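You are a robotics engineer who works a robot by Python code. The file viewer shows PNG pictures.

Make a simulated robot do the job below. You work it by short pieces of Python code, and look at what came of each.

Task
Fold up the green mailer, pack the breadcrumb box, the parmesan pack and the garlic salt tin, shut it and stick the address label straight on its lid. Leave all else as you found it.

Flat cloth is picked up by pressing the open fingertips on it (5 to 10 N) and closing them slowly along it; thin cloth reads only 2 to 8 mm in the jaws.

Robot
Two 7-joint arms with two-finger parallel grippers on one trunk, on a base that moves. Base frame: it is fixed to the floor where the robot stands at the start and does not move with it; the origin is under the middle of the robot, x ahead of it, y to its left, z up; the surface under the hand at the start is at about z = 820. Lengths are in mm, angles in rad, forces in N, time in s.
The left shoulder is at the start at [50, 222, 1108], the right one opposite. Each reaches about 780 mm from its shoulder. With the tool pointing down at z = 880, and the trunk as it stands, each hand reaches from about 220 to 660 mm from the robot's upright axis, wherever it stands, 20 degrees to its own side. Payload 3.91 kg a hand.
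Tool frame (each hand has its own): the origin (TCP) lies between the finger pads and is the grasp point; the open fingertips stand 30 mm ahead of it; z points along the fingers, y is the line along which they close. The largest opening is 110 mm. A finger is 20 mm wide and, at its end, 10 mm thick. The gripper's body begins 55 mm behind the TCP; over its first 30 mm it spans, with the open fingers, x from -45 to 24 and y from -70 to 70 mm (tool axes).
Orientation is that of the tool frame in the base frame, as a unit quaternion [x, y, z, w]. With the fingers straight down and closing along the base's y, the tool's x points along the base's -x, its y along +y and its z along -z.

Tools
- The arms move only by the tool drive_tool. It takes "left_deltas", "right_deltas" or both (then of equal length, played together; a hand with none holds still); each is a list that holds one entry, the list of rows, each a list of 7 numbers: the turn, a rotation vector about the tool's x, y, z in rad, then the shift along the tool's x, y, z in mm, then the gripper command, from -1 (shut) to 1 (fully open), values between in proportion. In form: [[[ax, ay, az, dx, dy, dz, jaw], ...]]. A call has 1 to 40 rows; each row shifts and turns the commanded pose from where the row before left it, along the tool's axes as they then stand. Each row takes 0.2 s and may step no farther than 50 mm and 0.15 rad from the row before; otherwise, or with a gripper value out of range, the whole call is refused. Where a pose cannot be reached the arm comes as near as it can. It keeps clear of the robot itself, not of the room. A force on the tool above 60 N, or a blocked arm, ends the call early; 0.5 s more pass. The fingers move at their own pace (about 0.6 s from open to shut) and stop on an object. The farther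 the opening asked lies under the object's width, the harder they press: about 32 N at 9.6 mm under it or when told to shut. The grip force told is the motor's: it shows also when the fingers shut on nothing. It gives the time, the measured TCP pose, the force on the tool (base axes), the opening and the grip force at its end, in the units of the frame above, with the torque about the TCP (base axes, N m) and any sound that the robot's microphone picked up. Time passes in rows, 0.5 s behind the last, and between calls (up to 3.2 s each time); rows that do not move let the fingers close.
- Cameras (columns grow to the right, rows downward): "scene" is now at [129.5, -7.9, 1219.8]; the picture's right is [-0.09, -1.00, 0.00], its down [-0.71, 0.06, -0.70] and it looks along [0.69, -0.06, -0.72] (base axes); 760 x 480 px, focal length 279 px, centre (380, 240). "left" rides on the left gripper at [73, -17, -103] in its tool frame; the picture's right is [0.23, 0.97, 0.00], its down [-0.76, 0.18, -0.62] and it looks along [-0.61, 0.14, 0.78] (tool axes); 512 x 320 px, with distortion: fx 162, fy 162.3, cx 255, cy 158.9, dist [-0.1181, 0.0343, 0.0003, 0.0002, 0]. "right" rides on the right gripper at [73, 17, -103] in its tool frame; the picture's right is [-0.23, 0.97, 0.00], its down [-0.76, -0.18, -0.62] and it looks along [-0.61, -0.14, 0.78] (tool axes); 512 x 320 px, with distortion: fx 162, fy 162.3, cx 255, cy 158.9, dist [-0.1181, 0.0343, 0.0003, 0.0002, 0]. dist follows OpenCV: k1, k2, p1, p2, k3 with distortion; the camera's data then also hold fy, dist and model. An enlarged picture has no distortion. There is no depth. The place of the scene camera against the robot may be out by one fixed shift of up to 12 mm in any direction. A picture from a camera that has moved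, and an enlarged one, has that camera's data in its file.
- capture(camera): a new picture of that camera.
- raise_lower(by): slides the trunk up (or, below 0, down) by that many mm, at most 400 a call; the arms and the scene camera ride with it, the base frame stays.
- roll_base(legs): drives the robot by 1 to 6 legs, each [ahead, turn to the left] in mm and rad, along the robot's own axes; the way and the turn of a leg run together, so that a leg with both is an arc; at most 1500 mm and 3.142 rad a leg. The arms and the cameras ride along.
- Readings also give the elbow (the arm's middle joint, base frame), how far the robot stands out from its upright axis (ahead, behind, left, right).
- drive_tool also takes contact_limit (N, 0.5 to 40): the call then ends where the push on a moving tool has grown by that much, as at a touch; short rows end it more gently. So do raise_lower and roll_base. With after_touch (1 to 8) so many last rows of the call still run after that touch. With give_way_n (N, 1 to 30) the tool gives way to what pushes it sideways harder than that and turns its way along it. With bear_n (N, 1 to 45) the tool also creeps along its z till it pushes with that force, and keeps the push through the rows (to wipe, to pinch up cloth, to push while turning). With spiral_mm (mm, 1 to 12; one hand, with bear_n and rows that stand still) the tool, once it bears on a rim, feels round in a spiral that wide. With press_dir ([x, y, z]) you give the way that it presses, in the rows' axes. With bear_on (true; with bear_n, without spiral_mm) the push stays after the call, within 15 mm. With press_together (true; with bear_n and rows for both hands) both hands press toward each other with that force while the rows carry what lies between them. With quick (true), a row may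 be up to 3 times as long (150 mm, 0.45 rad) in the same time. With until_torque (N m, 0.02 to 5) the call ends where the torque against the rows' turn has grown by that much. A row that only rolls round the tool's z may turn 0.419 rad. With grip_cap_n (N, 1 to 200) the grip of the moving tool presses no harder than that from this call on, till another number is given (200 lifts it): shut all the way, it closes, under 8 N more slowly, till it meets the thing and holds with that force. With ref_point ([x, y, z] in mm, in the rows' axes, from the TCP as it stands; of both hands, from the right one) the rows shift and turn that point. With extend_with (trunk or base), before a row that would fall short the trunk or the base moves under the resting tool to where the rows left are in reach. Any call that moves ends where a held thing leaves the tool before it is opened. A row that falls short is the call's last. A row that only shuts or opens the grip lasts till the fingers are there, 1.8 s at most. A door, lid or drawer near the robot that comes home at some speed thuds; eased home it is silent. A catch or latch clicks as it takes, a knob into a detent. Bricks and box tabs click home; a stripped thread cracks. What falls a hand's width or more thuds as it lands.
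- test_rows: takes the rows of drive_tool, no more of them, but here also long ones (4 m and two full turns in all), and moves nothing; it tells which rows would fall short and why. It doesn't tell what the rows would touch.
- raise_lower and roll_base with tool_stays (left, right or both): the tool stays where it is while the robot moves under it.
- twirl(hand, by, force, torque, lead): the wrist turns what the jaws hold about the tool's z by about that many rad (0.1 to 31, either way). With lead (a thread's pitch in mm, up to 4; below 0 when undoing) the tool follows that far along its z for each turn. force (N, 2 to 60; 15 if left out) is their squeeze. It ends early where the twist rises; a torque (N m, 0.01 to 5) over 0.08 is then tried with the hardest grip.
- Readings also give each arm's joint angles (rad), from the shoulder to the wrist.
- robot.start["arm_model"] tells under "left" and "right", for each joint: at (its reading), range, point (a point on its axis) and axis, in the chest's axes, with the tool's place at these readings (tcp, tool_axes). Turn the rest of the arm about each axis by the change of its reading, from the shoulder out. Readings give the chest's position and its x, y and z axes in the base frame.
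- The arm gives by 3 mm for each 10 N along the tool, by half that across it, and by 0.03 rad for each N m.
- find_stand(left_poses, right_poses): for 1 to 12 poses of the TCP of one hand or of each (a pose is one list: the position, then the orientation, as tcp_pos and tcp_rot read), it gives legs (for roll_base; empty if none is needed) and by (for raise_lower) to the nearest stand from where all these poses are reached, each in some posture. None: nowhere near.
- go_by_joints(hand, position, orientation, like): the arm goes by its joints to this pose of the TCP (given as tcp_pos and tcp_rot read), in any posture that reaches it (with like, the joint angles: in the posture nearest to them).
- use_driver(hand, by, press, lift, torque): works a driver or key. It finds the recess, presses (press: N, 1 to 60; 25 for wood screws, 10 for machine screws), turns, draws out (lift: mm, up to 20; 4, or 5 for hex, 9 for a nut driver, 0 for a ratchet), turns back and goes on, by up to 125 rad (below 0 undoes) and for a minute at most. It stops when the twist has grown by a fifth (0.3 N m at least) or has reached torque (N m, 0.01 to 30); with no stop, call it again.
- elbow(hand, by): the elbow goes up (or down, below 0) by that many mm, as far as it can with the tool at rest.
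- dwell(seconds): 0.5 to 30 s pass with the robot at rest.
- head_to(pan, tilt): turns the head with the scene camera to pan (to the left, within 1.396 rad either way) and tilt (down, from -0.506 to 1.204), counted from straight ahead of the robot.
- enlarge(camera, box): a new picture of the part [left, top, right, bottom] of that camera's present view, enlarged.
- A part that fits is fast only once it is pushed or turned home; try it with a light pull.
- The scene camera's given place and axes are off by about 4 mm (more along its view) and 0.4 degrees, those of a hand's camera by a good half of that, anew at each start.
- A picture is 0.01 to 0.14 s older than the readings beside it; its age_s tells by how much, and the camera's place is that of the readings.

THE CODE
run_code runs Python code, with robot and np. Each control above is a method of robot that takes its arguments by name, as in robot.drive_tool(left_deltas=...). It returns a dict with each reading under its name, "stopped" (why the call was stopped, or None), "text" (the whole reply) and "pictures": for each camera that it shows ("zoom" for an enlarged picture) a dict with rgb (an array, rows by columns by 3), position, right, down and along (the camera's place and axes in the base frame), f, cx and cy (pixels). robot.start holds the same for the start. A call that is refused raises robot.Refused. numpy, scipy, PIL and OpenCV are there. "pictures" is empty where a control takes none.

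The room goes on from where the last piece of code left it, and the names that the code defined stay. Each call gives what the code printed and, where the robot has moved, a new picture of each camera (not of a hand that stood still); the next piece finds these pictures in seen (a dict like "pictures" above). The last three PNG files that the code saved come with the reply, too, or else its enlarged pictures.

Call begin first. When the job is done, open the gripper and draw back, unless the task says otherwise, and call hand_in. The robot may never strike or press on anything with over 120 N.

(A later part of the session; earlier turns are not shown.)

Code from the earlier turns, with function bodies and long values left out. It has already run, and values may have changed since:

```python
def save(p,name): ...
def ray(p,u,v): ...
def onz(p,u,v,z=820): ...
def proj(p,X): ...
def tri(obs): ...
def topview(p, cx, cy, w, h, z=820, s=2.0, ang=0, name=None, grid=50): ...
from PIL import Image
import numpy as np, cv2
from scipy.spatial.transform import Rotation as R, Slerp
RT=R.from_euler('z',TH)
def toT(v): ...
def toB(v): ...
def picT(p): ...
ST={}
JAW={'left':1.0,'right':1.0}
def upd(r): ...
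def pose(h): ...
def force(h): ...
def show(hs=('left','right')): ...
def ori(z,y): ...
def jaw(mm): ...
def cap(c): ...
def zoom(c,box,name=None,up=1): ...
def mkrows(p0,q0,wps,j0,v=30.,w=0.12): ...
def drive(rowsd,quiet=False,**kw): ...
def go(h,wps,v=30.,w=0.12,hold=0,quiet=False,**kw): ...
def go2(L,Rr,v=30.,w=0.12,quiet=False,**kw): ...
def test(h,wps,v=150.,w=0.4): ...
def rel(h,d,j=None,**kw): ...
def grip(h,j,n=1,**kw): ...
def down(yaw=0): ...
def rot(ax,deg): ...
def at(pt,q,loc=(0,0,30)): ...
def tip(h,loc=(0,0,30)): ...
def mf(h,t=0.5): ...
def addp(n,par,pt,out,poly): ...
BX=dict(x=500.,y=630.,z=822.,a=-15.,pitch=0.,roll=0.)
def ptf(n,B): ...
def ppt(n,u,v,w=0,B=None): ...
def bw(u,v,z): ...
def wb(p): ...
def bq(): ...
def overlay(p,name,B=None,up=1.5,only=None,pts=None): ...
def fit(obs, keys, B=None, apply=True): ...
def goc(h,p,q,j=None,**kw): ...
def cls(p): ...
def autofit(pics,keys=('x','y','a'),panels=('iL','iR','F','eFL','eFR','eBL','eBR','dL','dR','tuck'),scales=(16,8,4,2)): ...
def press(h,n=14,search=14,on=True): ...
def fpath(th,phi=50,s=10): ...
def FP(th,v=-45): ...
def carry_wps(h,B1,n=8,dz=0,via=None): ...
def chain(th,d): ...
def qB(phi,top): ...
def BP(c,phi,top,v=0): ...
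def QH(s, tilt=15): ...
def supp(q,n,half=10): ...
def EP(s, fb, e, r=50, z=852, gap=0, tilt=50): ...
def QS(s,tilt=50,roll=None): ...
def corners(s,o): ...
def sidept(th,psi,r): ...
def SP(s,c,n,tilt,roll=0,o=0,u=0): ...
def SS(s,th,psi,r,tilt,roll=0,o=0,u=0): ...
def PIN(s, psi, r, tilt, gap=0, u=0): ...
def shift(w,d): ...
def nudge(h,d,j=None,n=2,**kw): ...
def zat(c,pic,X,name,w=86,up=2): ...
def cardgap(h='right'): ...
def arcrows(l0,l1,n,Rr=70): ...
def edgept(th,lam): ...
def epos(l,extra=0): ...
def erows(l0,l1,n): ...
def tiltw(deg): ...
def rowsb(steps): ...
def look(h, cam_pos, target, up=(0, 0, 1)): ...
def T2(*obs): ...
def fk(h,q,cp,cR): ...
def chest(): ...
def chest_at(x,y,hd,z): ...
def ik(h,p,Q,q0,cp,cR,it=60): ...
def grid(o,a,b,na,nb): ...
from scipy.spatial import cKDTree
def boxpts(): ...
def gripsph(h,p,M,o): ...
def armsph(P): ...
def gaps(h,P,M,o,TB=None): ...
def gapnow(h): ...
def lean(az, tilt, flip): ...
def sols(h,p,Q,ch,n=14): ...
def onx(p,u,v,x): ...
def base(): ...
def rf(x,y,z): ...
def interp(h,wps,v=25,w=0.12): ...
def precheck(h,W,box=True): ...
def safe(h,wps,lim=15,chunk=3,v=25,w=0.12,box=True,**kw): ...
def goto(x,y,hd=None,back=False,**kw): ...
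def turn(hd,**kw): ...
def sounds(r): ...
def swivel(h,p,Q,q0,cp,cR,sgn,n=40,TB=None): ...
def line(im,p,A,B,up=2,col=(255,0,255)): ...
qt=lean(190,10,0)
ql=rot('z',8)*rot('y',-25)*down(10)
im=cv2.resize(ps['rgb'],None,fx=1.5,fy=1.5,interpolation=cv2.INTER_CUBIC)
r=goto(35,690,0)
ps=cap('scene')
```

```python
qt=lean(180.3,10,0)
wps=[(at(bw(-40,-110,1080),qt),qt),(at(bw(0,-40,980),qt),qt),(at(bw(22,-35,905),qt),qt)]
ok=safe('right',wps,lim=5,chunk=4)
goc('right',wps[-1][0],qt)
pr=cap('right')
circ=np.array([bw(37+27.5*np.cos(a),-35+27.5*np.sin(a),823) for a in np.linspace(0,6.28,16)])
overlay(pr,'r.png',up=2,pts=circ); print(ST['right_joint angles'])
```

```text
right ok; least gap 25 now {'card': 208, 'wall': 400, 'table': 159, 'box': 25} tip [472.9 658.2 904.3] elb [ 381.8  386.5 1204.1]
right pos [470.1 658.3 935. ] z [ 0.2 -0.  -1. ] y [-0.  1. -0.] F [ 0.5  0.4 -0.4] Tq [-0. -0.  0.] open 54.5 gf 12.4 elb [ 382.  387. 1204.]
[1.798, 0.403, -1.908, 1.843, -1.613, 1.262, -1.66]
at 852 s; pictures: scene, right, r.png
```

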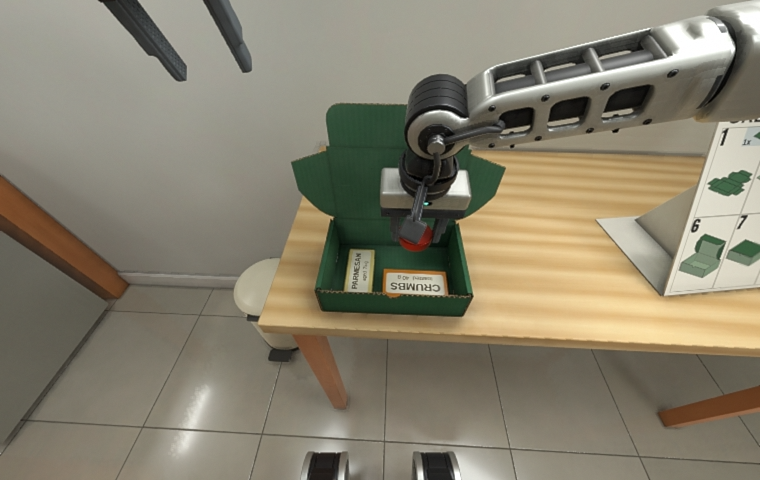

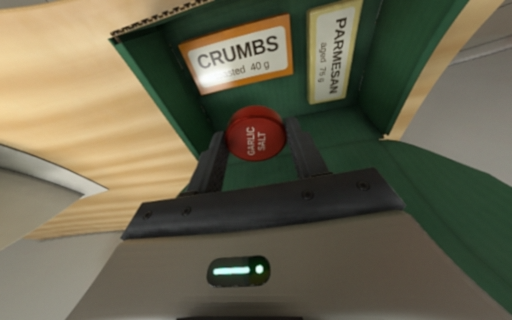

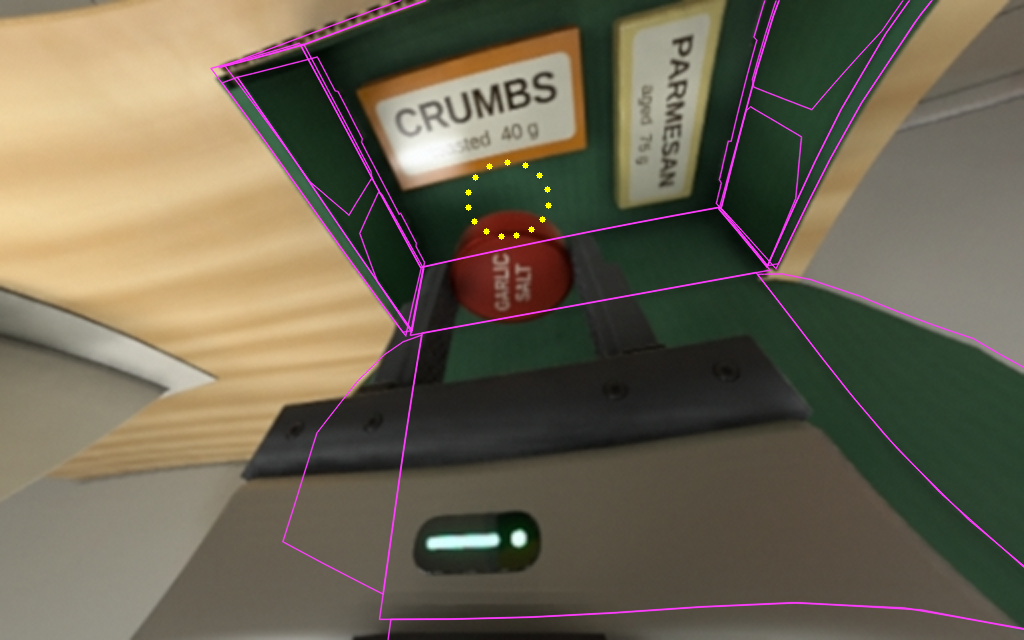

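```python
for u,v in[(403,190),(585,149)]: print(wb(onz(pr,u/2,v/2,842)).round(1))
goc('right',at(bw(37,-35,860),qt),qt)
r=go('right',[(at(bw(38,-35,825),qt),qt)],v=4,contact_limit=3.5)
print(wb(tip('right')).round(1))
```

```text
[  3.2 -91.6 842. ]
[  5.2  15.6 842. ]
right pos [483.7 657.7 888.6] z [ 0.2  0.  -1. ] y [0. 1. 0.] F [-0.3  0.7 -0.2] Tq [-0. -0. -0.] open 54.5 gf 12.7 elb [ 385.  392. 1174.]
right pos [487.9 657.6 856.3] z [ 0.2 -0.  -1. ] y [-0.  1. -0.] F [-0.2  0.5  0.5] Tq [0. 0. 0.] open 54.5 gf 12.7 elb [ 391.  400. 1155.]
STOPPED: stopped in row 9 (right hand): the force on the tool changed by as much as was asked; the commanded pose now lies on the row's line, as far along as the tool got
[ 39.9 -35.6 826.8]
at 856 s; pictures: scene, right
```

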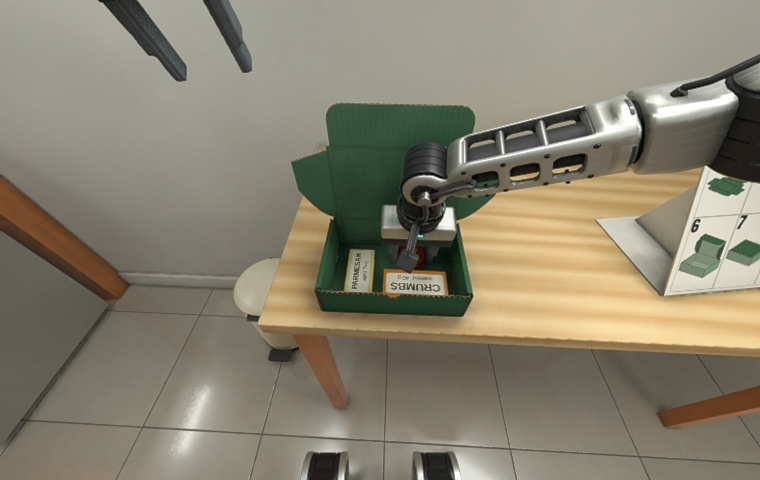

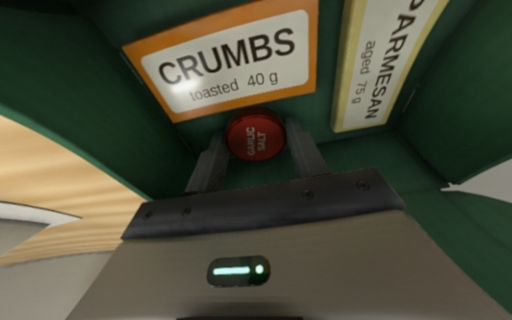

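```python
grip('right',jaw(66),n=2)
p,q=pose('right')
go('right',[(p+[-5,0,30],q),(p+np.array([-35,0,130]),q)],v=15)
pr=cap('right'); overlay(pr,'r.png',up=2)
```

```text
right pos [488.4 656.8 854.8] z [ 0.2 -0.  -1. ] y [-0.  1. -0.] F [ 0.2 -0.3 -0.4] Tq [-0.  0. -0.] open 66.3 gf 0.0 elb [ 388.  401. 1154.]
right pos [453.8 658.3 983.7] z [ 0.2 -0.  -1. ] y [-0.  1. -0.] F [-0.  -0.6  0.3] Tq [-0.  0.  0.] open 66.3 gf 0.2 elb [ 375.  379. 1223.]
at 860 s; pictures: scene, right, r.png
```

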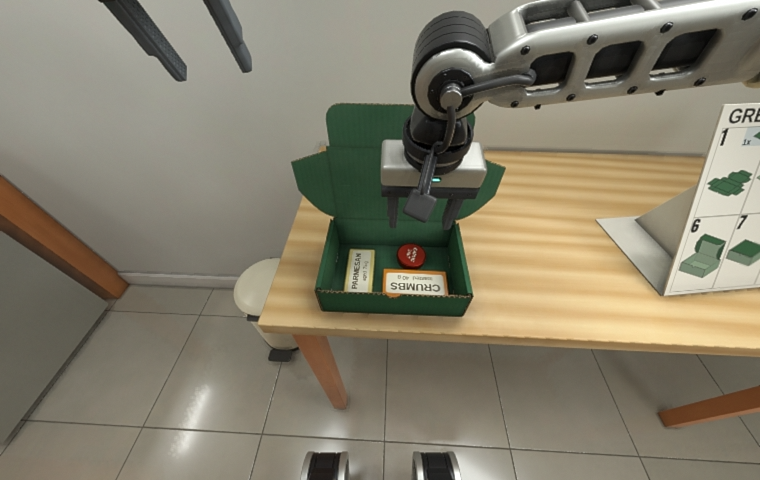

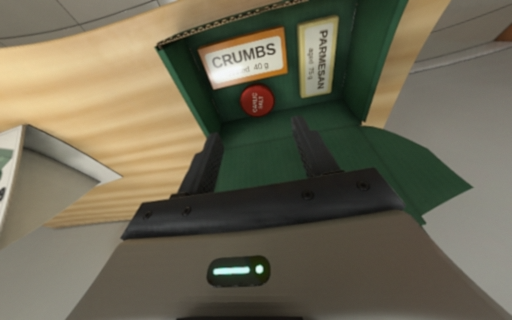

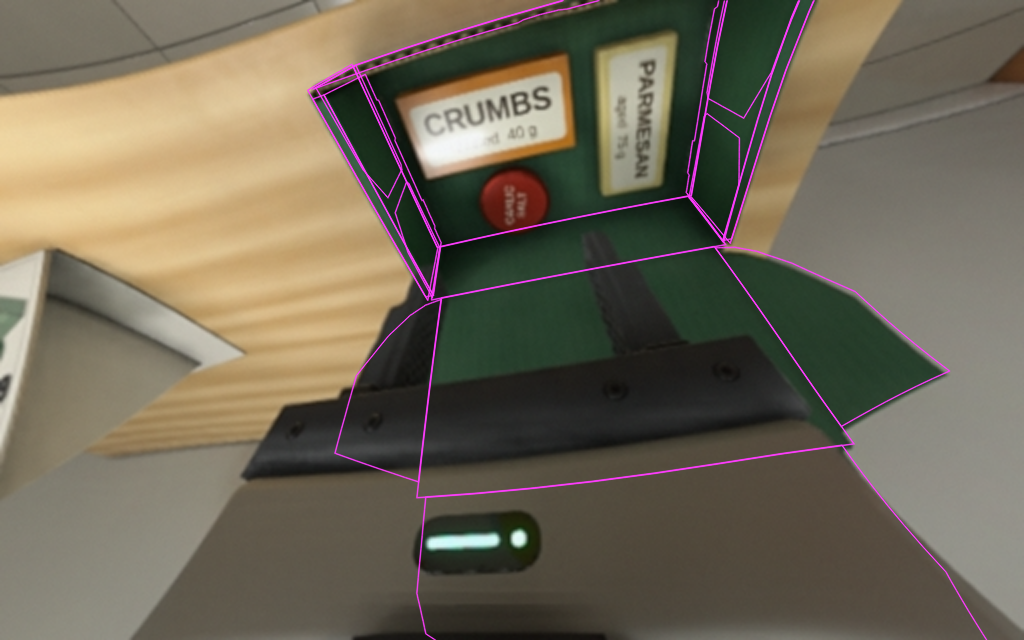

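```python
src8='''
def FK(s,th,t=55,w=18,sl=68,B=None,flip=1,off=0):
    n='dL' if s>0 else 'dR'; B=dict(B or BX); B[n]=th
    q,tr=ptf(n,B); ew=q.apply([0,s,0]); es=q.apply([1,0,0]); a=np.radians(t)
    z=-(np.sin(a)*ew+np.cos(a)*es); x=(-np.cos(a)*ew+np.sin(a)*es)*(1 if flip else -1); y=np.cross(z,x)
    Q=R.from_matrix(np.stack([x,y,z],1)); P=tr+q.apply([142.5+sl,s*(105+w),off])
    return at(P,Q),Q
def FKb(s,th,back,**kw):
    p,Q=FK(s,th,**kw); return p-Q.apply([0,0,back]),Q
'''
exec(src8); open('/workdir/lib8.py','w').write(src8)
cp,cR=chest()
for h,s in(('left',1),('right',-1)):
    for th in(0,60,90,130):
        p,Q=FK(s,th)
        S=sols(h,p,Q,(cp,cR),n=8)
        S=sorted(S,key=lambda x:x[1][3][2])
        print(h,th,p.round(),len(S))
        for x in S[:1]+S[-1:]: print('     ',x[0].round(2),x[1][3].round(),x[2])
print(ST['left_joint angles'],ST['right_joint angles'])
```

```text
left 0 [531. 841. 975.] 7
      [ 0.8  0.6 -0.5  1.4 -1.4  1.5 -1. ] [ 272. 1076.  985.] {'card': 574, 'wall': 303, 'table': 147, 'box': 17}
      [ 1.6  0.8 -1.9  1.4 -0.5  1.  -1.4] [ 285. 1130. 1152.] {'card': 574, 'wall': 303, 'table': 148, 'box': 17}
left 60 [494. 820. 975.] 8
      [ 0.3  0.  -0.1  2.2  0.4 -1.6  3. ] [179. 927. 864.] {'card': 523, 'wall': 363, 'table': 149, 'box': -8}
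      [ 2.2  0.7 -2.5  2.2  0.2 -0.6 -1.2] [ 274. 1104. 1268.] {'card': 522, 'wall': 363, 'table': 150, 'box': -7}
left 90 [488. 798. 975.] 6
      [ 1.2  0.6 -1.4  2.2 -2.8  1.6  1.4] [ 305. 1082. 1047.] {'card': 497, 'wall': 389, 'table': 149, 'box': 12}
      [ 2.3  0.1 -2.5  2.2 -2.5  1.   2.5] [ 310.  956. 1327.] {'card': 497, 'wall': 389, 'table': 150, 'box': 12}
left 130 [498. 771. 975.] 7
      [ 1.6  0.1 -1.8  1.8 -2.2  2.   2.3] [ 374.  948. 1163.] {'card': 414, 'wall': 354, 'table': 149, 'box': -5}
      [ 2.1 -0.1 -2.3  1.8 -1.8  1.4  2.5] [ 335.  870. 1289.] {'card': 414, 'wall': 354, 'table': 149, 'box': -6}
right 0 [532. 546. 975.] 7
      [ 0.7  0.6 -0.3  1.6 -1.5  1.6 -1. ] [281. 314. 969.] {'card': 100, 'wall': 301, 'table': 108, 'box': 17}
      [ 2.   0.8 -2.5  1.6  0.   0.9 -1.8] [ 311.  279. 1229.] {'card': 100, 'wall': 301, 'table': 148, 'box': 17}
right 60 [495. 567. 975.] 8
      [ 0.6  0.9 -0.8  2.3 -2.5  1.1  0.7] [ 232.  244. 1006.] {'card': 207, 'wall': 362, 'table': 149, 'box': -8}
      [ 2.2  0.9 -2.5  2.3  0.3 -0.6 -1.4] [ 284.  260. 1246.] {'card': 237, 'wall': 362, 'table': 150, 'box': -7}
right 90 [489. 588. 975.] 7
      [ 1.1  0.7 -1.4  2.3 -2.8  1.7  1.5] [ 326.  301. 1052.] {'card': 157, 'wall': 388, 'table': 149, 'box': 12}
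      [ 2.2  0.3 -2.5  2.3 -2.5  1.1  2.4] [ 337.  410. 1315.] {'card': 294, 'wall': 388, 'table': 150, 'box': 12}
right 130 [499. 616. 975.] 7
      [ 1.7  0.2 -1.9  1.9 -2.2  2.   2.4] [ 395.  441. 1177.] {'card': 222, 'wall': 353, 'table': 149, 'box': -5}
      [ 2.3 -0.2 -2.5  1.9 -1.6  1.2  2.6] [ 316.  568. 1326.] {'card': 322, 'wall': 353, 'table': 149, 'box': -6}
[-0.469, 2.461, 0.949, 1.932, -1.138, 1.264, -1.943] [1.871, 0.438, -1.815, 1.909, -1.529, 1.361, -1.649]
at 860 s; pictures: none, as the robot has not moved
```

```python
QL0=FK(1,0)[1]
ok=safe('left',[(np.array([470,1020,1100.]),QL0,jaw(30))],lim=25,chunk=5)
print(ST['left_joint angles'])
cp,cR=chest(); TB=cKDTree(boxpts())
tgt=np.array([490,1000,1080.])
qg=ik('left',tgt,QL0,[1.6,0.8,-1.9,1.4,-0.5,1.0,-1.4],cp,cR); print(qg)
qa=np.array(ST['left_joint angles'])
for f in np.linspace(0,1,9):
    P,M,A=fk('left',qa+(qg-qa)*f,cp,cR); print(P[7].round(),P[3].round(),gaps('left',P,M,30,TB))
```

```text
left ok; least gap 124 now {'card': 749, 'wall': 364, 'table': 999, 'box': 159} tip [ 469.7  997.1 1084.1] elb [ 180.4 1182.2 1229.1]
[-0.846, 2.03, 0.75, 1.389, -0.286, 1.452, -1.576]
[ 1.9  1.1 -1.9  1.4 -0.5  1.4 -1.4]
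[ 470. 1021. 1101.] [ 182. 1182. 1230.] {'card': 749, 'wall': 364, 'table': 999, 'box': 159}
[ 448. 1089. 1112.] [ 133. 1196. 1231.] {'card': 754, 'wall': 399, 'table': 999, 'box': 232}
[ 425. 1135. 1105.] [  95. 1206. 1212.] {'card': 754, 'wall': 433, 'table': 999, 'box': 279}
[ 413. 1152. 1084.] [  77. 1212. 1180.] {'card': 754, 'wall': 450, 'table': 999, 'box': 294}
[ 418. 1141. 1061.] [  81. 1214. 1147.] {'card': 754, 'wall': 445, 'table': 999, 'box': 277}
[ 436. 1109. 1047.] [ 106. 1212. 1124.] {'card': 754, 'wall': 420, 'table': 999, 'box': 237}
[ 459. 1065. 1047.] [ 142. 1206. 1121.] {'card': 754, 'wall': 389, 'table': 999, 'box': 188}
[ 478. 1025. 1059.] [ 178. 1197. 1141.] {'card': 753, 'wall': 361, 'table': 999, 'box': 146}
[ 490. 1000. 1080.] [ 204. 1184. 1182.] {'card': 726, 'wall': 344, 'table': 999, 'box': 128}
at 865 s; pictures: scene, left
```

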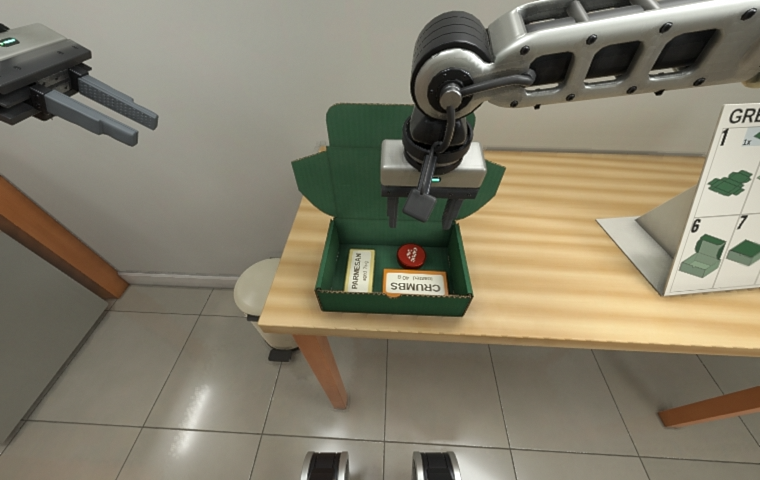

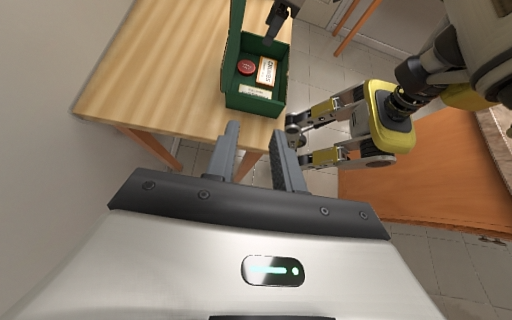

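```python
def gbj(h,p,Q,like=None):
    kw=dict(hand=h,position=[float(x) for x in toB(p)],orientation=[float(x) for x in (RT*Q).as_quat()])
    if like is not None: kw['like']=[float(x) for x in like]
    r=upd(robot.go_by_joints(**kw)); sounds(r); show(h); print(ST[h+'_joint angles']); return r
gbj('left',tgt,QL0,qg)
ok=safe('left',[FKb(1,0,70)],lim=12,chunk=4)
QR0=FK(-1,0)[1]
ok=safe('right',[(np.array([440,600,1020.]),down(-20)),(np.array([470,500,1030.]),lean(270,25,1),jaw(30)),FKb(-1,0,90),FKb(-1,0,70)],lim=12,chunk=4)
print(ST['left_joint angles'],ST['right_joint angles'])
pl=cap('left'); pr=cap('right'); overlay(pl,'l.png',up=2); overlay(pr,'r.png',up=2)
```

```text
left pos [ 488.9 1001.  1080.6] z [-0.  -0.8 -0.6] y [-1. -0.  0.] F [-0.2 -0.1 -0.4] Tq [-0.  0.  0.] open 30.2 gf 0.1 elb [ 203. 1184. 1174.]
[1.805, 1.14, -1.759, 1.368, -0.531, 1.463, -1.415]
left ok; least gap 17 now {'card': 626, 'wall': 301, 'table': 999, 'box': 17} tip [532.8 873.8 997.1] elb [ 266.5 1150.7 1160.9]
right ok; least gap 20 now {'card': 53, 'wall': 301, 'table': 190, 'box': 20} tip [531.1 511.5 999. ] elb [ 270.3  228.9 1154.7]
[1.62, 0.915, -1.751, 1.384, -0.553, 1.162, -1.426] [1.59, 1.093, -1.691, 1.491, -0.607, 1.162, -1.374]
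at 880 s; pictures: scene, right, left, l.png, r.png
```

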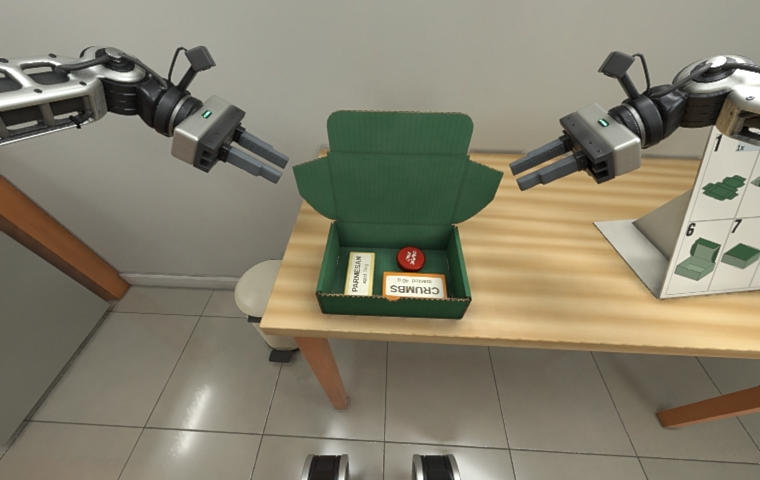

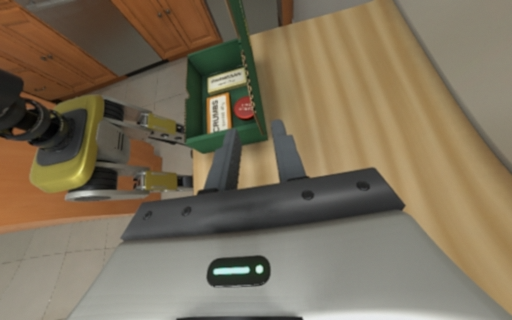

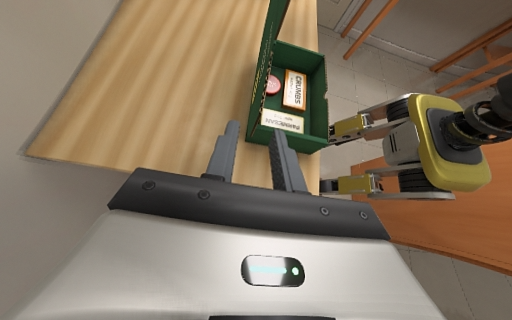

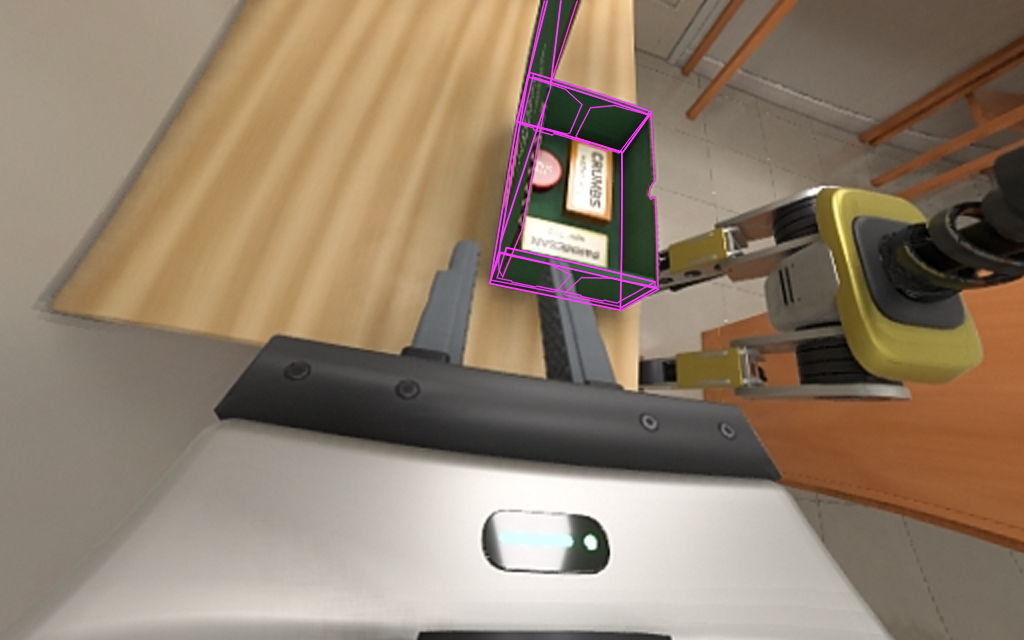

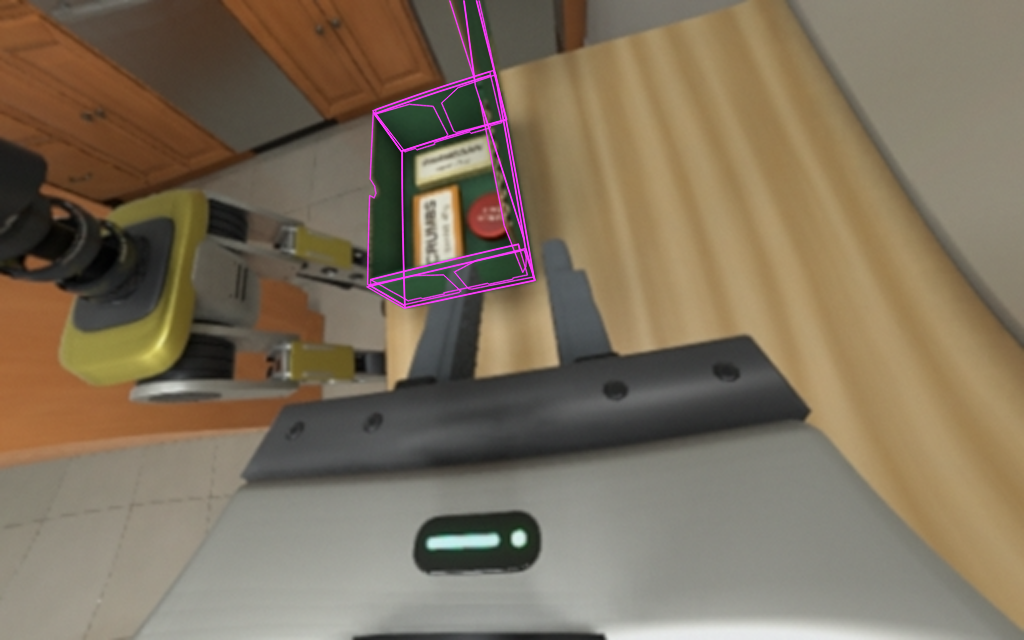

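```python
for h,s in(('left',1),('right',-1)):
    wps=[FK(s,0)]+[FK(s,a) for a in range(5,136,5)]
    test(h,wps,v=40,w=0.15)
```

```text
left 29 rows: every row is in reach
right 29 rows: every row is in reach
at 880 s; pictures: scene
```

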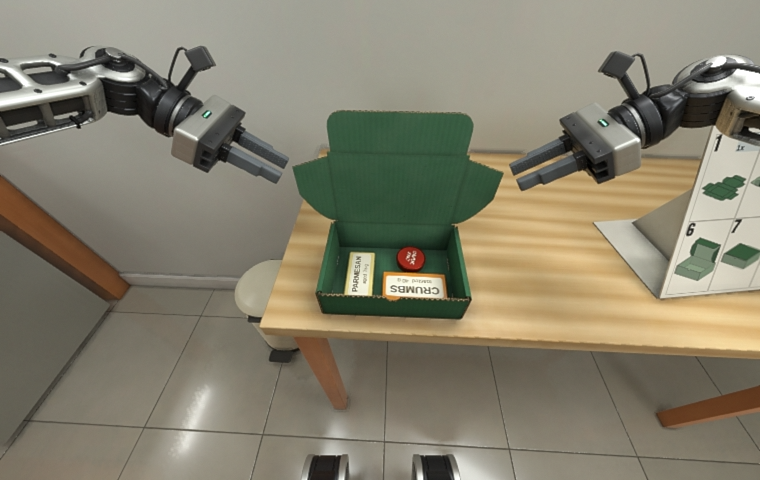

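```python
go2([FK(1,0)],[FK(-1,0)],v=10,quiet=True)
go2([FK(1,0)],[FK(-1,0)],v=10,quiet=True)
drive({'left':[[0,0,0,0,0,0,jaw(5)]]*6,'right':[[0,0,0,0,0,0,jaw(5)]]*6},grip_cap_n=15)
for h,s in(('left',1),('right',-1)): print(h,(pose(h)[0]-FK(s,0)[0]).round(1))
```

```text
left pos [530.7 839.8 974.5] z [-0.  -0.8 -0.6] y [-1. -0.  0.] F [0.  0.3 0.6] Tq [-0.  0.  0.] open 4.4 gf 0.0 elb [ 283. 1134. 1140.]
right pos [532.1 545.9 973.2] z [-0.   0.8 -0.6] y [ 1.  0. -0.] F [-0.  -0.2  0.2] Tq [-0. -0. -0.] open 7.5 gf 0.1 elb [ 292.  244. 1131.]
left [ 0.1 -1.2 -0.2]
right [-0.   0.  -1.5]
at 886 s; pictures: scene, right, left
```

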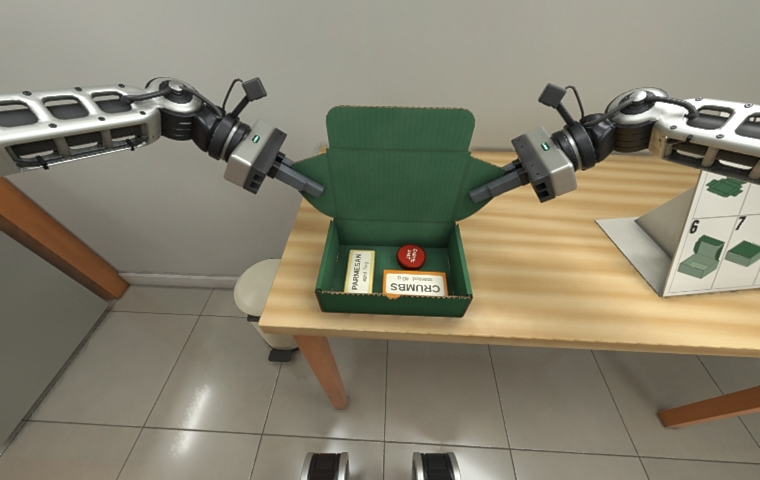

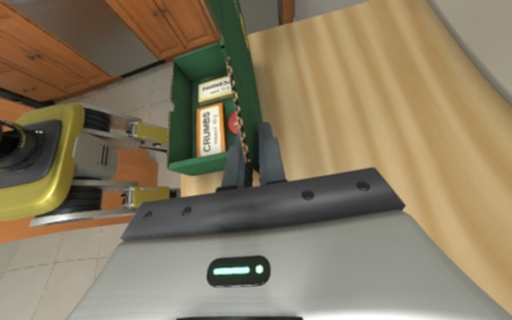

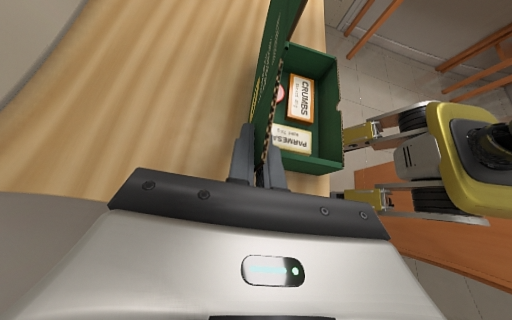

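```python
drive({'left':[[0,0,0,0,0,0,jaw(5)]]*3,'right':[[0,0,0,0,0,0,jaw(5)]]*3},quiet=True)
def arc2(aL,aR,**kw):
    r=go2([FK(1,a)+(None,1) for a in aL],[FK(-1,a)+(None,1) for a in aR],**kw)
    for h,s,a in(('left',1,aL[-1]),('right',-1,aR[-1])): print(h,(pose(h)[0]-FK(s,a)[0]).round(1),round(np.degrees((pose(h)[1].inv()*FK(s,a)[1]).magnitude()),1),ST[h+'_joint angles'])
    BX['dL']=aL[-1]; BX['dR']=aR[-1]; return r
A=list(np.arange(3,46,3.)); arc2(A,A)
ps=cap('scene'); overlay(ps,'s.png',up=2)
```

```text
left pos [500.1 829.  975.8] z [ 0.6 -0.6 -0.6] y [-0.7 -0.7  0. ] F [-0.1  1.  -0.2] Tq [-0.1  0.  -0.1] open 5.3 gf 2.8 elb [ 214. 1167. 1055.]
right pos [502.8 557.7 974.5] z [ 0.6  0.6 -0.6] y [ 0.7 -0.7 -0. ] F [ 1.1 -1.5  0.2] Tq [-0.  0.  0.] open 6.0 gf 1.5 elb [ 243.  212. 1158.]
left [-0.5  0.7  0.6] 0.2 [0.972, 1.009, -1.094, 2.126, -2.075, 0.764, 0.29]
right [ 0.8 -0.4 -0.7] 0.4 [1.723, 1.176, -1.983, 2.196, -2.232, 0.442, 0.675]
at 891 s; pictures: scene, right, left, s.png
```

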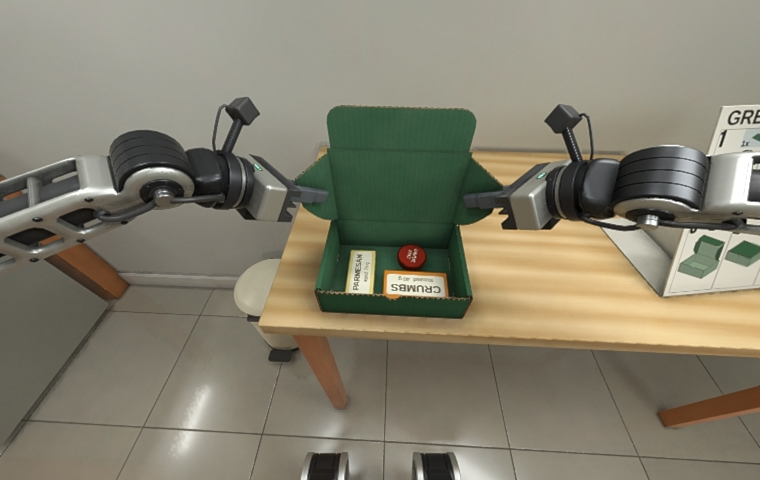

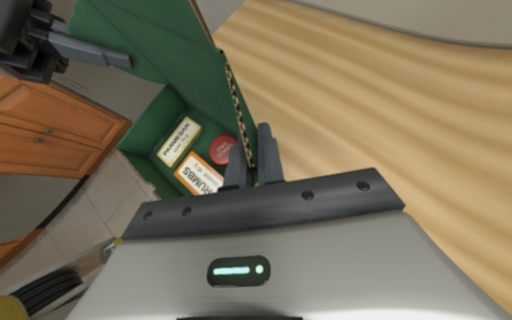

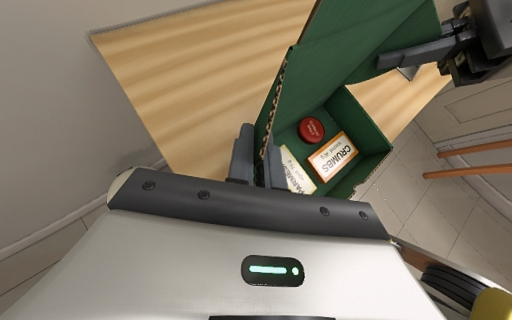

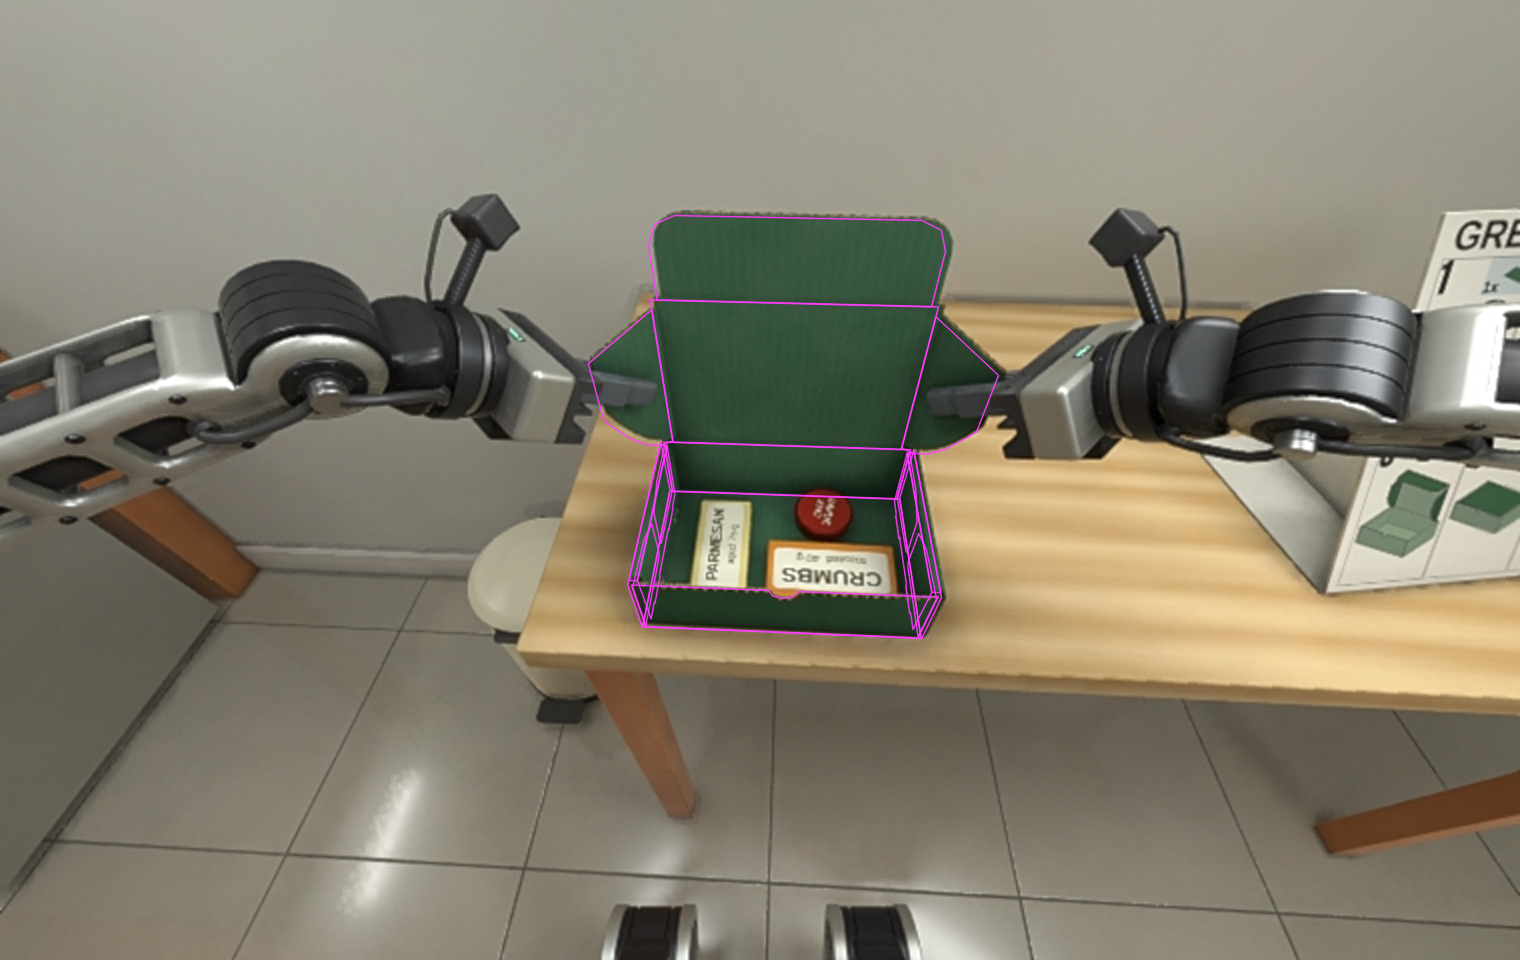

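```python
A=list(np.arange(48,85,3.)); arc2(A,A)
def hh(PL,ML,oL,PR,MR,oR):
    a,ra=gripsph('left',PL[7],ML,oL); b,rb=gripsph('right',PR[7],MR,oR)
    a2,ra2=armsph(PL); b2,rb2=armsph(PR)
    a=np.vstack([a,a2[6:]]); ra=np.r_[ra,ra2[6:]]; b=np.vstack([b,b2[6:]]); rb=np.r_[rb,rb2[6:]]
    return (np.linalg.norm(a[:,None]-b[None],axis=2)-ra[:,None]-rb[None]).min()
cp,cR=chest()
for aL,aR in((84,84),(110,84),(128,84),(128,70),(84,128),(75,128)):
    qL=ik('left',*FK(1,aL),ST['left_joint angles'],cp,cR); qR=ik('right',*FK(-1,aR),ST['right_joint angles'],cp,cR)
    if qL is None or qR is None: print(aL,aR,'no ik',qL,qR); continue
    PL,ML,_=fk('left',qL,cp,cR); PR,MR,_=fk('right',qR,cp,cR)
    print(aL,aR,round(hh(PL,ML,5,PR,MR,5)),qL.round(2),qR.round(2))
test('left',[FK(1,a) for a in range(88,132,4)],v=40,w=0.15); test('right',[FK(-1,a) for a in range(88,132,4)],v=40,w=0.15)
```

```text
left pos [499.2 826.3 975.1] z [ 0.6 -0.5 -0.6] y [-0.7 -0.8  0. ] F [ 1.3  0.1 -0.6] Tq [-0. -0. -0.] open 5.0 gf 2.0 elb [ 218. 1162. 1050.]
right pos [500.8 559.8 974.1] z [ 0.6  0.5 -0.6] y [ 0.7 -0.8 -0. ] F [-0.8 -0.3 -0.3] Tq [-0.1  0.   0.1] open 6.1 gf 1.0 elb [ 246.  212. 1151.]
STOPPED: stopped in row 3 (left hand): the held thing left the tool; the commanded pose is now the measured one
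left [10.7 23.7 -0.3] 35.0 [0.953, 0.984, -1.082, 2.161, -2.208, 0.822, 0.429]
right [ 11.2 -24.   -1.3] 35.1 [1.662, 1.171, -1.913, 2.236, -2.358, 0.534, 0.838]
84 84 no ik None [ 1.5  0.8 -1.7  2.4 -2.7  1.4  1.6]
110 84 no ik None [ 1.5  0.8 -1.7  2.4 -2.7  1.4  1.6]
128 84 8 [ 1.6  0.1 -1.8  1.8 -2.3  2.   2.2] [ 1.5  0.8 -1.7  2.4 -2.7  1.4  1.6]
128 70 29 [ 1.6  0.1 -1.8  1.8 -2.3  2.   2.2] [ 1.5  1.  -1.8  2.4 -2.7  1.1  1.4]
84 128 no ik None [ 1.7  0.2 -1.9  1.9 -2.2  2.   2.3]
75 128 20 [ 0.9  0.7 -1.1  2.3 -2.8  1.4  1. ] [ 1.7  0.2 -1.9  1.9 -2.2  2.   2.3]
left 15 rows: every row is in reach
right 15 rows: every row is in reach
at 892 s; pictures: scene, right, left
```

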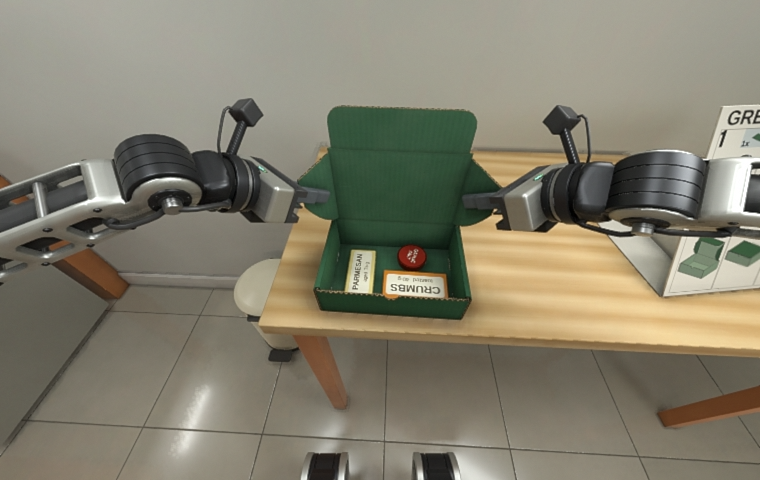

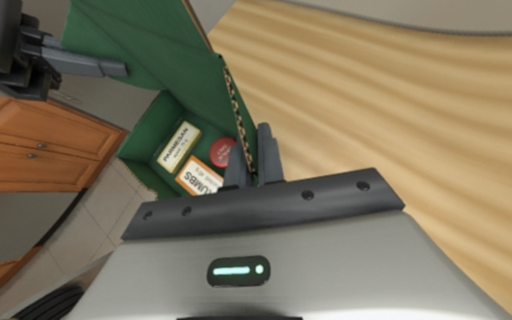

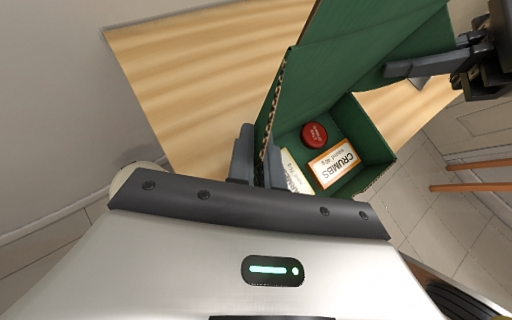

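```python
BX['dL']=BX['dR']=49
ps=cap('scene'); pl=cap('left'); pr=cap('right')
z=zoom('scene',[280,90,520,330-88],None); 
z=zoom('scene',[250,150,530,327],None); overlay(z,'s.png',up=1.7)
overlay(pl,'l.png',up=2.5); overlay(pr,'r.png',up=2.5)
```

```text
at 892 s; pictures: s.png, l.png, r.png
```

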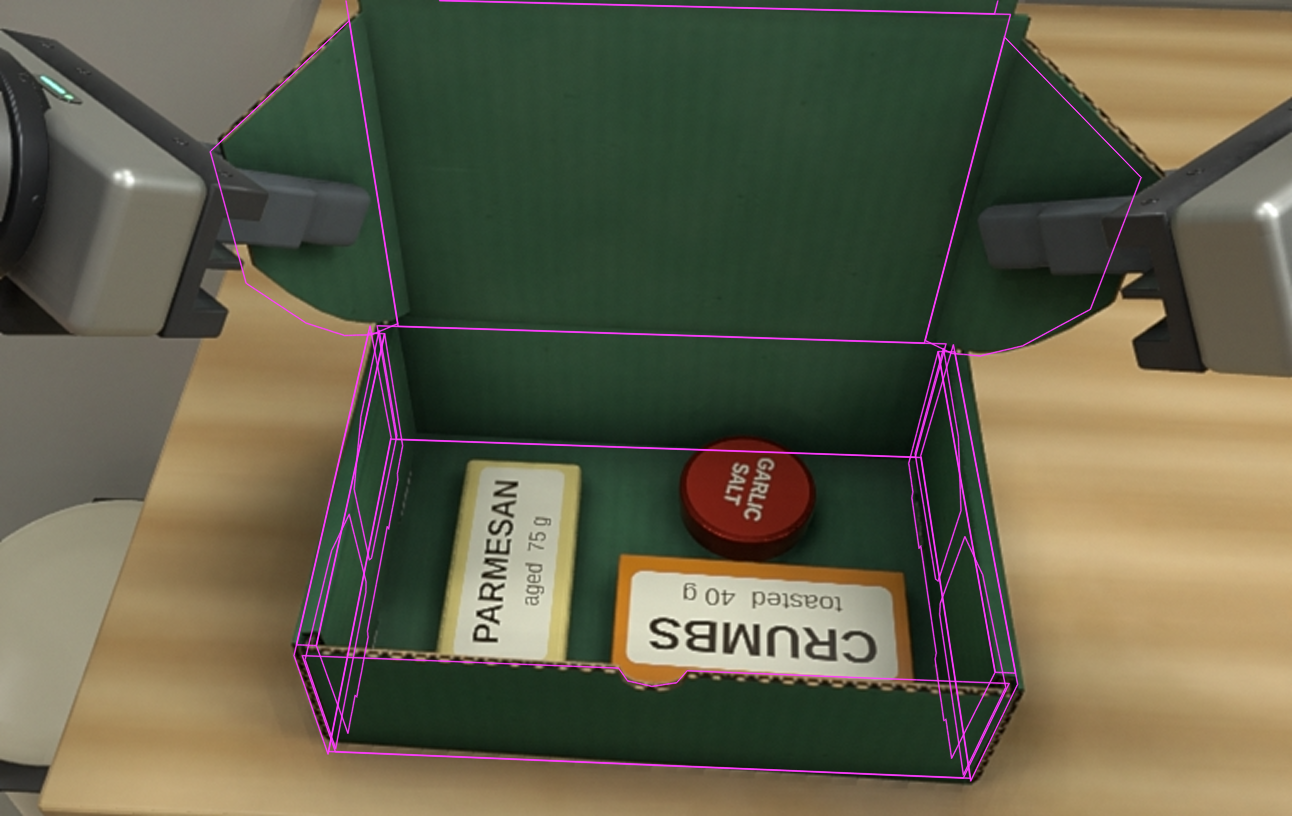

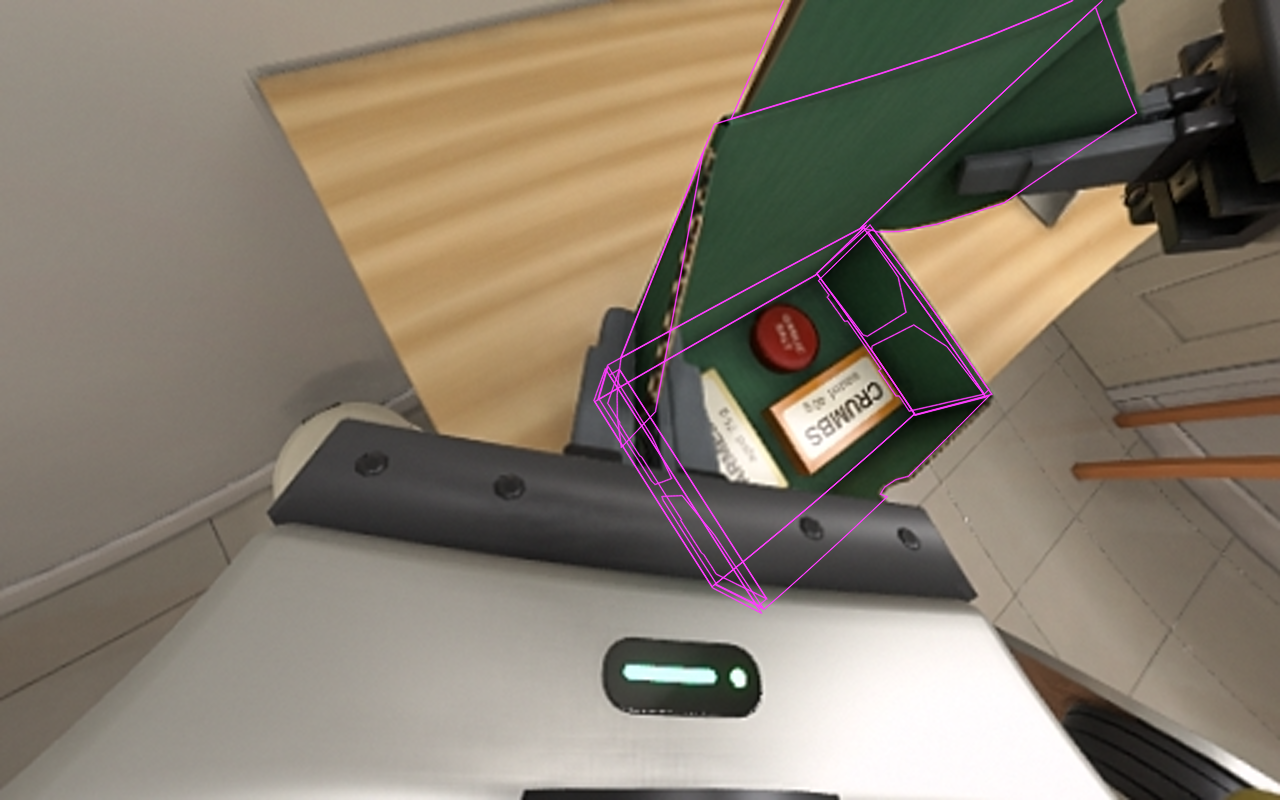

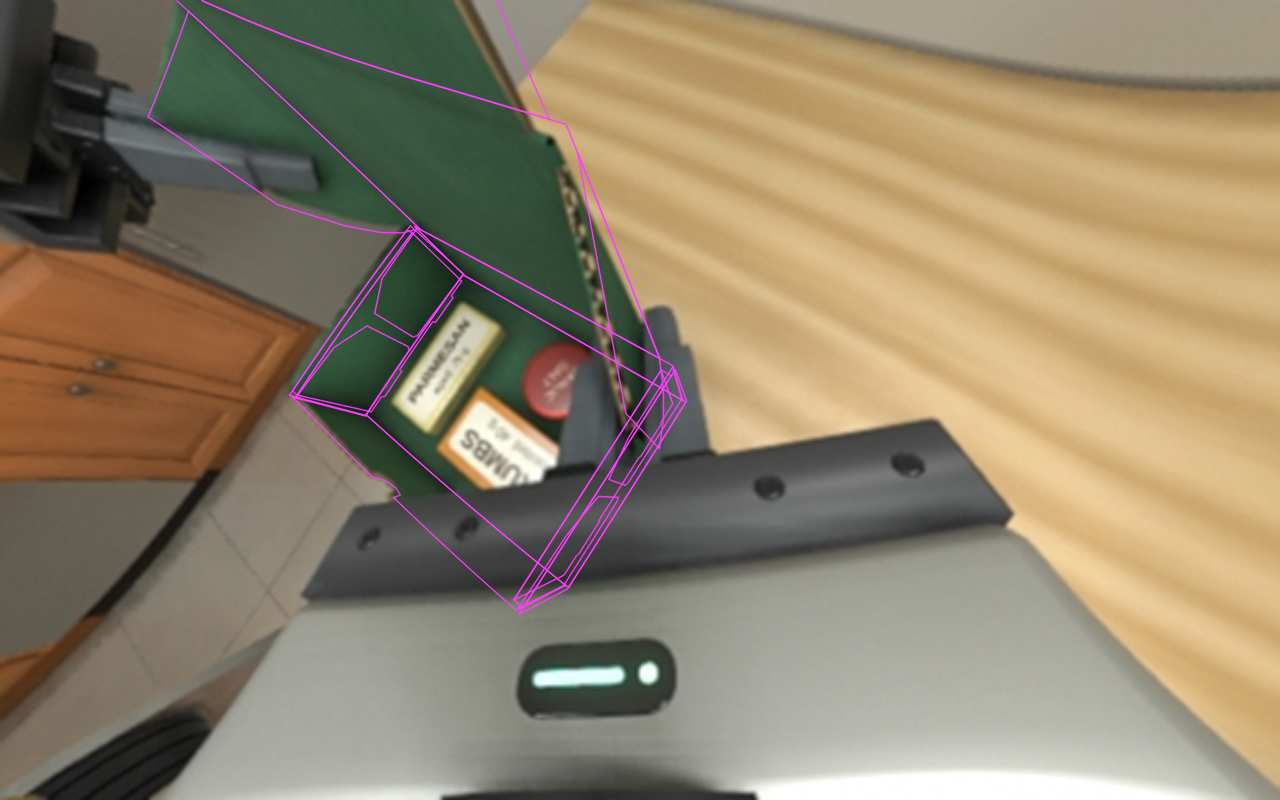

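```python
src='''
def thnow(h,s,t=55):
    q=pose(h)[1]; A=np.arange(0,145,0.5); return float(A[np.argmin([(q.inv()*FK(s,a,t=t)[1]).magnitude() for a in A])])
def hhnow():
    PL,ML,_=fk('left',ST['left_joint angles'],*chest()); PR,MR,_=fk('right',ST['right_joint angles'],*chest())
    return round(hh(PL,ML,ST['left_opening'],PR,MR,ST['right_opening']))
def swing(aL=None,aR=None,step=3.):
    for k in range(6):
        d={}
        for h,s,a in(('left',1,aL),('right',-1,aR)):
            if a is None: continue
            d[h]=(s,thnow(h,s),a)
        n=int(np.ceil(max(abs(v[2]-v[1]) for v in d.values())/step))
        if n==0: break
        rows={h:mkrows(*pose(h),[FK(s,x)+(None,1) for x in np.linspace(a0,a,n+1)[1:]],JAW[h]) for h,(s,a0,a) in d.items()}
        r=drive(rows,quiet=True)
        if not r['stopped']: break
        print('stop:',r['stopped'])
        if 'held thing' not in r['stopped']: break
    show()
    for h,s in(('left',1),('right',-1)):
        a=thnow(h,s); BX['dL' if s>0 else 'dR']=a; print(h,a,(pose(h)[0]-FK(s,a)[0]).round(1),ST[h+'_joint angles'])
    print('hand gap',hhnow())
'''
exec(src); open('/workdir/lib8.py','a').write(src)
swing(70,70); swing(100,None)
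```

```text
left pos [490.5 813.2 976.5] z [ 0.8 -0.3 -0.6] y [-0.3 -0.9  0. ] F [-1.6  1.  -0.9] Tq [ 0.   0.  -0.1] open 5.1 gf 2.0 elb [ 242. 1127. 1013.]
right pos [491.6 571.6 975.6] z [ 0.8  0.3 -0.6] y [ 0.3 -0.9 -0. ] F [-1.3 -0.9  1.8] Tq [ 0.1 -0.   0.1] open 6.0 gf 2.5 elb [ 285.  239. 1134.]
left 69.5 [-0.3  0.1  1.2] [0.873, 0.799, -1.054, 2.288, -2.688, 1.246, 0.934]
right 70.0 [-0.4 -2.   0.2] [1.504, 1.012, -1.754, 2.365, -2.698, 1.079, 1.384]
hand gap 143
left pos [488.4 790.2 974.6] z [ 0.8  0.1 -0.6] y [ 0.2 -1.  -0. ] F [ 0.5 -1.  -0.1] Tq [-0.1  0.  -0.1] open 5.2 gf 2.8 elb [ 326. 1050. 1042.]
right pos [492.1 571.5 975.4] z [ 0.8  0.3 -0.6] y [ 0.3 -0.9 -0. ] F [0.9 1.3 0.3] Tq [ 0.  -0.   0.1] open 5.9 gf 1.8 elb [ 285.  240. 1138.]
left 100.0 [-0.5 -0.6 -0.8] [1.169, 0.473, -1.421, 2.176, -2.854, 1.84, 1.546]
right 70.0 [ 0.1 -2.1  0. ] [1.532, 1.011, -1.787, 2.363, -2.705, 1.068, 1.398]
hand gap 84
at 897 s; pictures: scene, right, left
```

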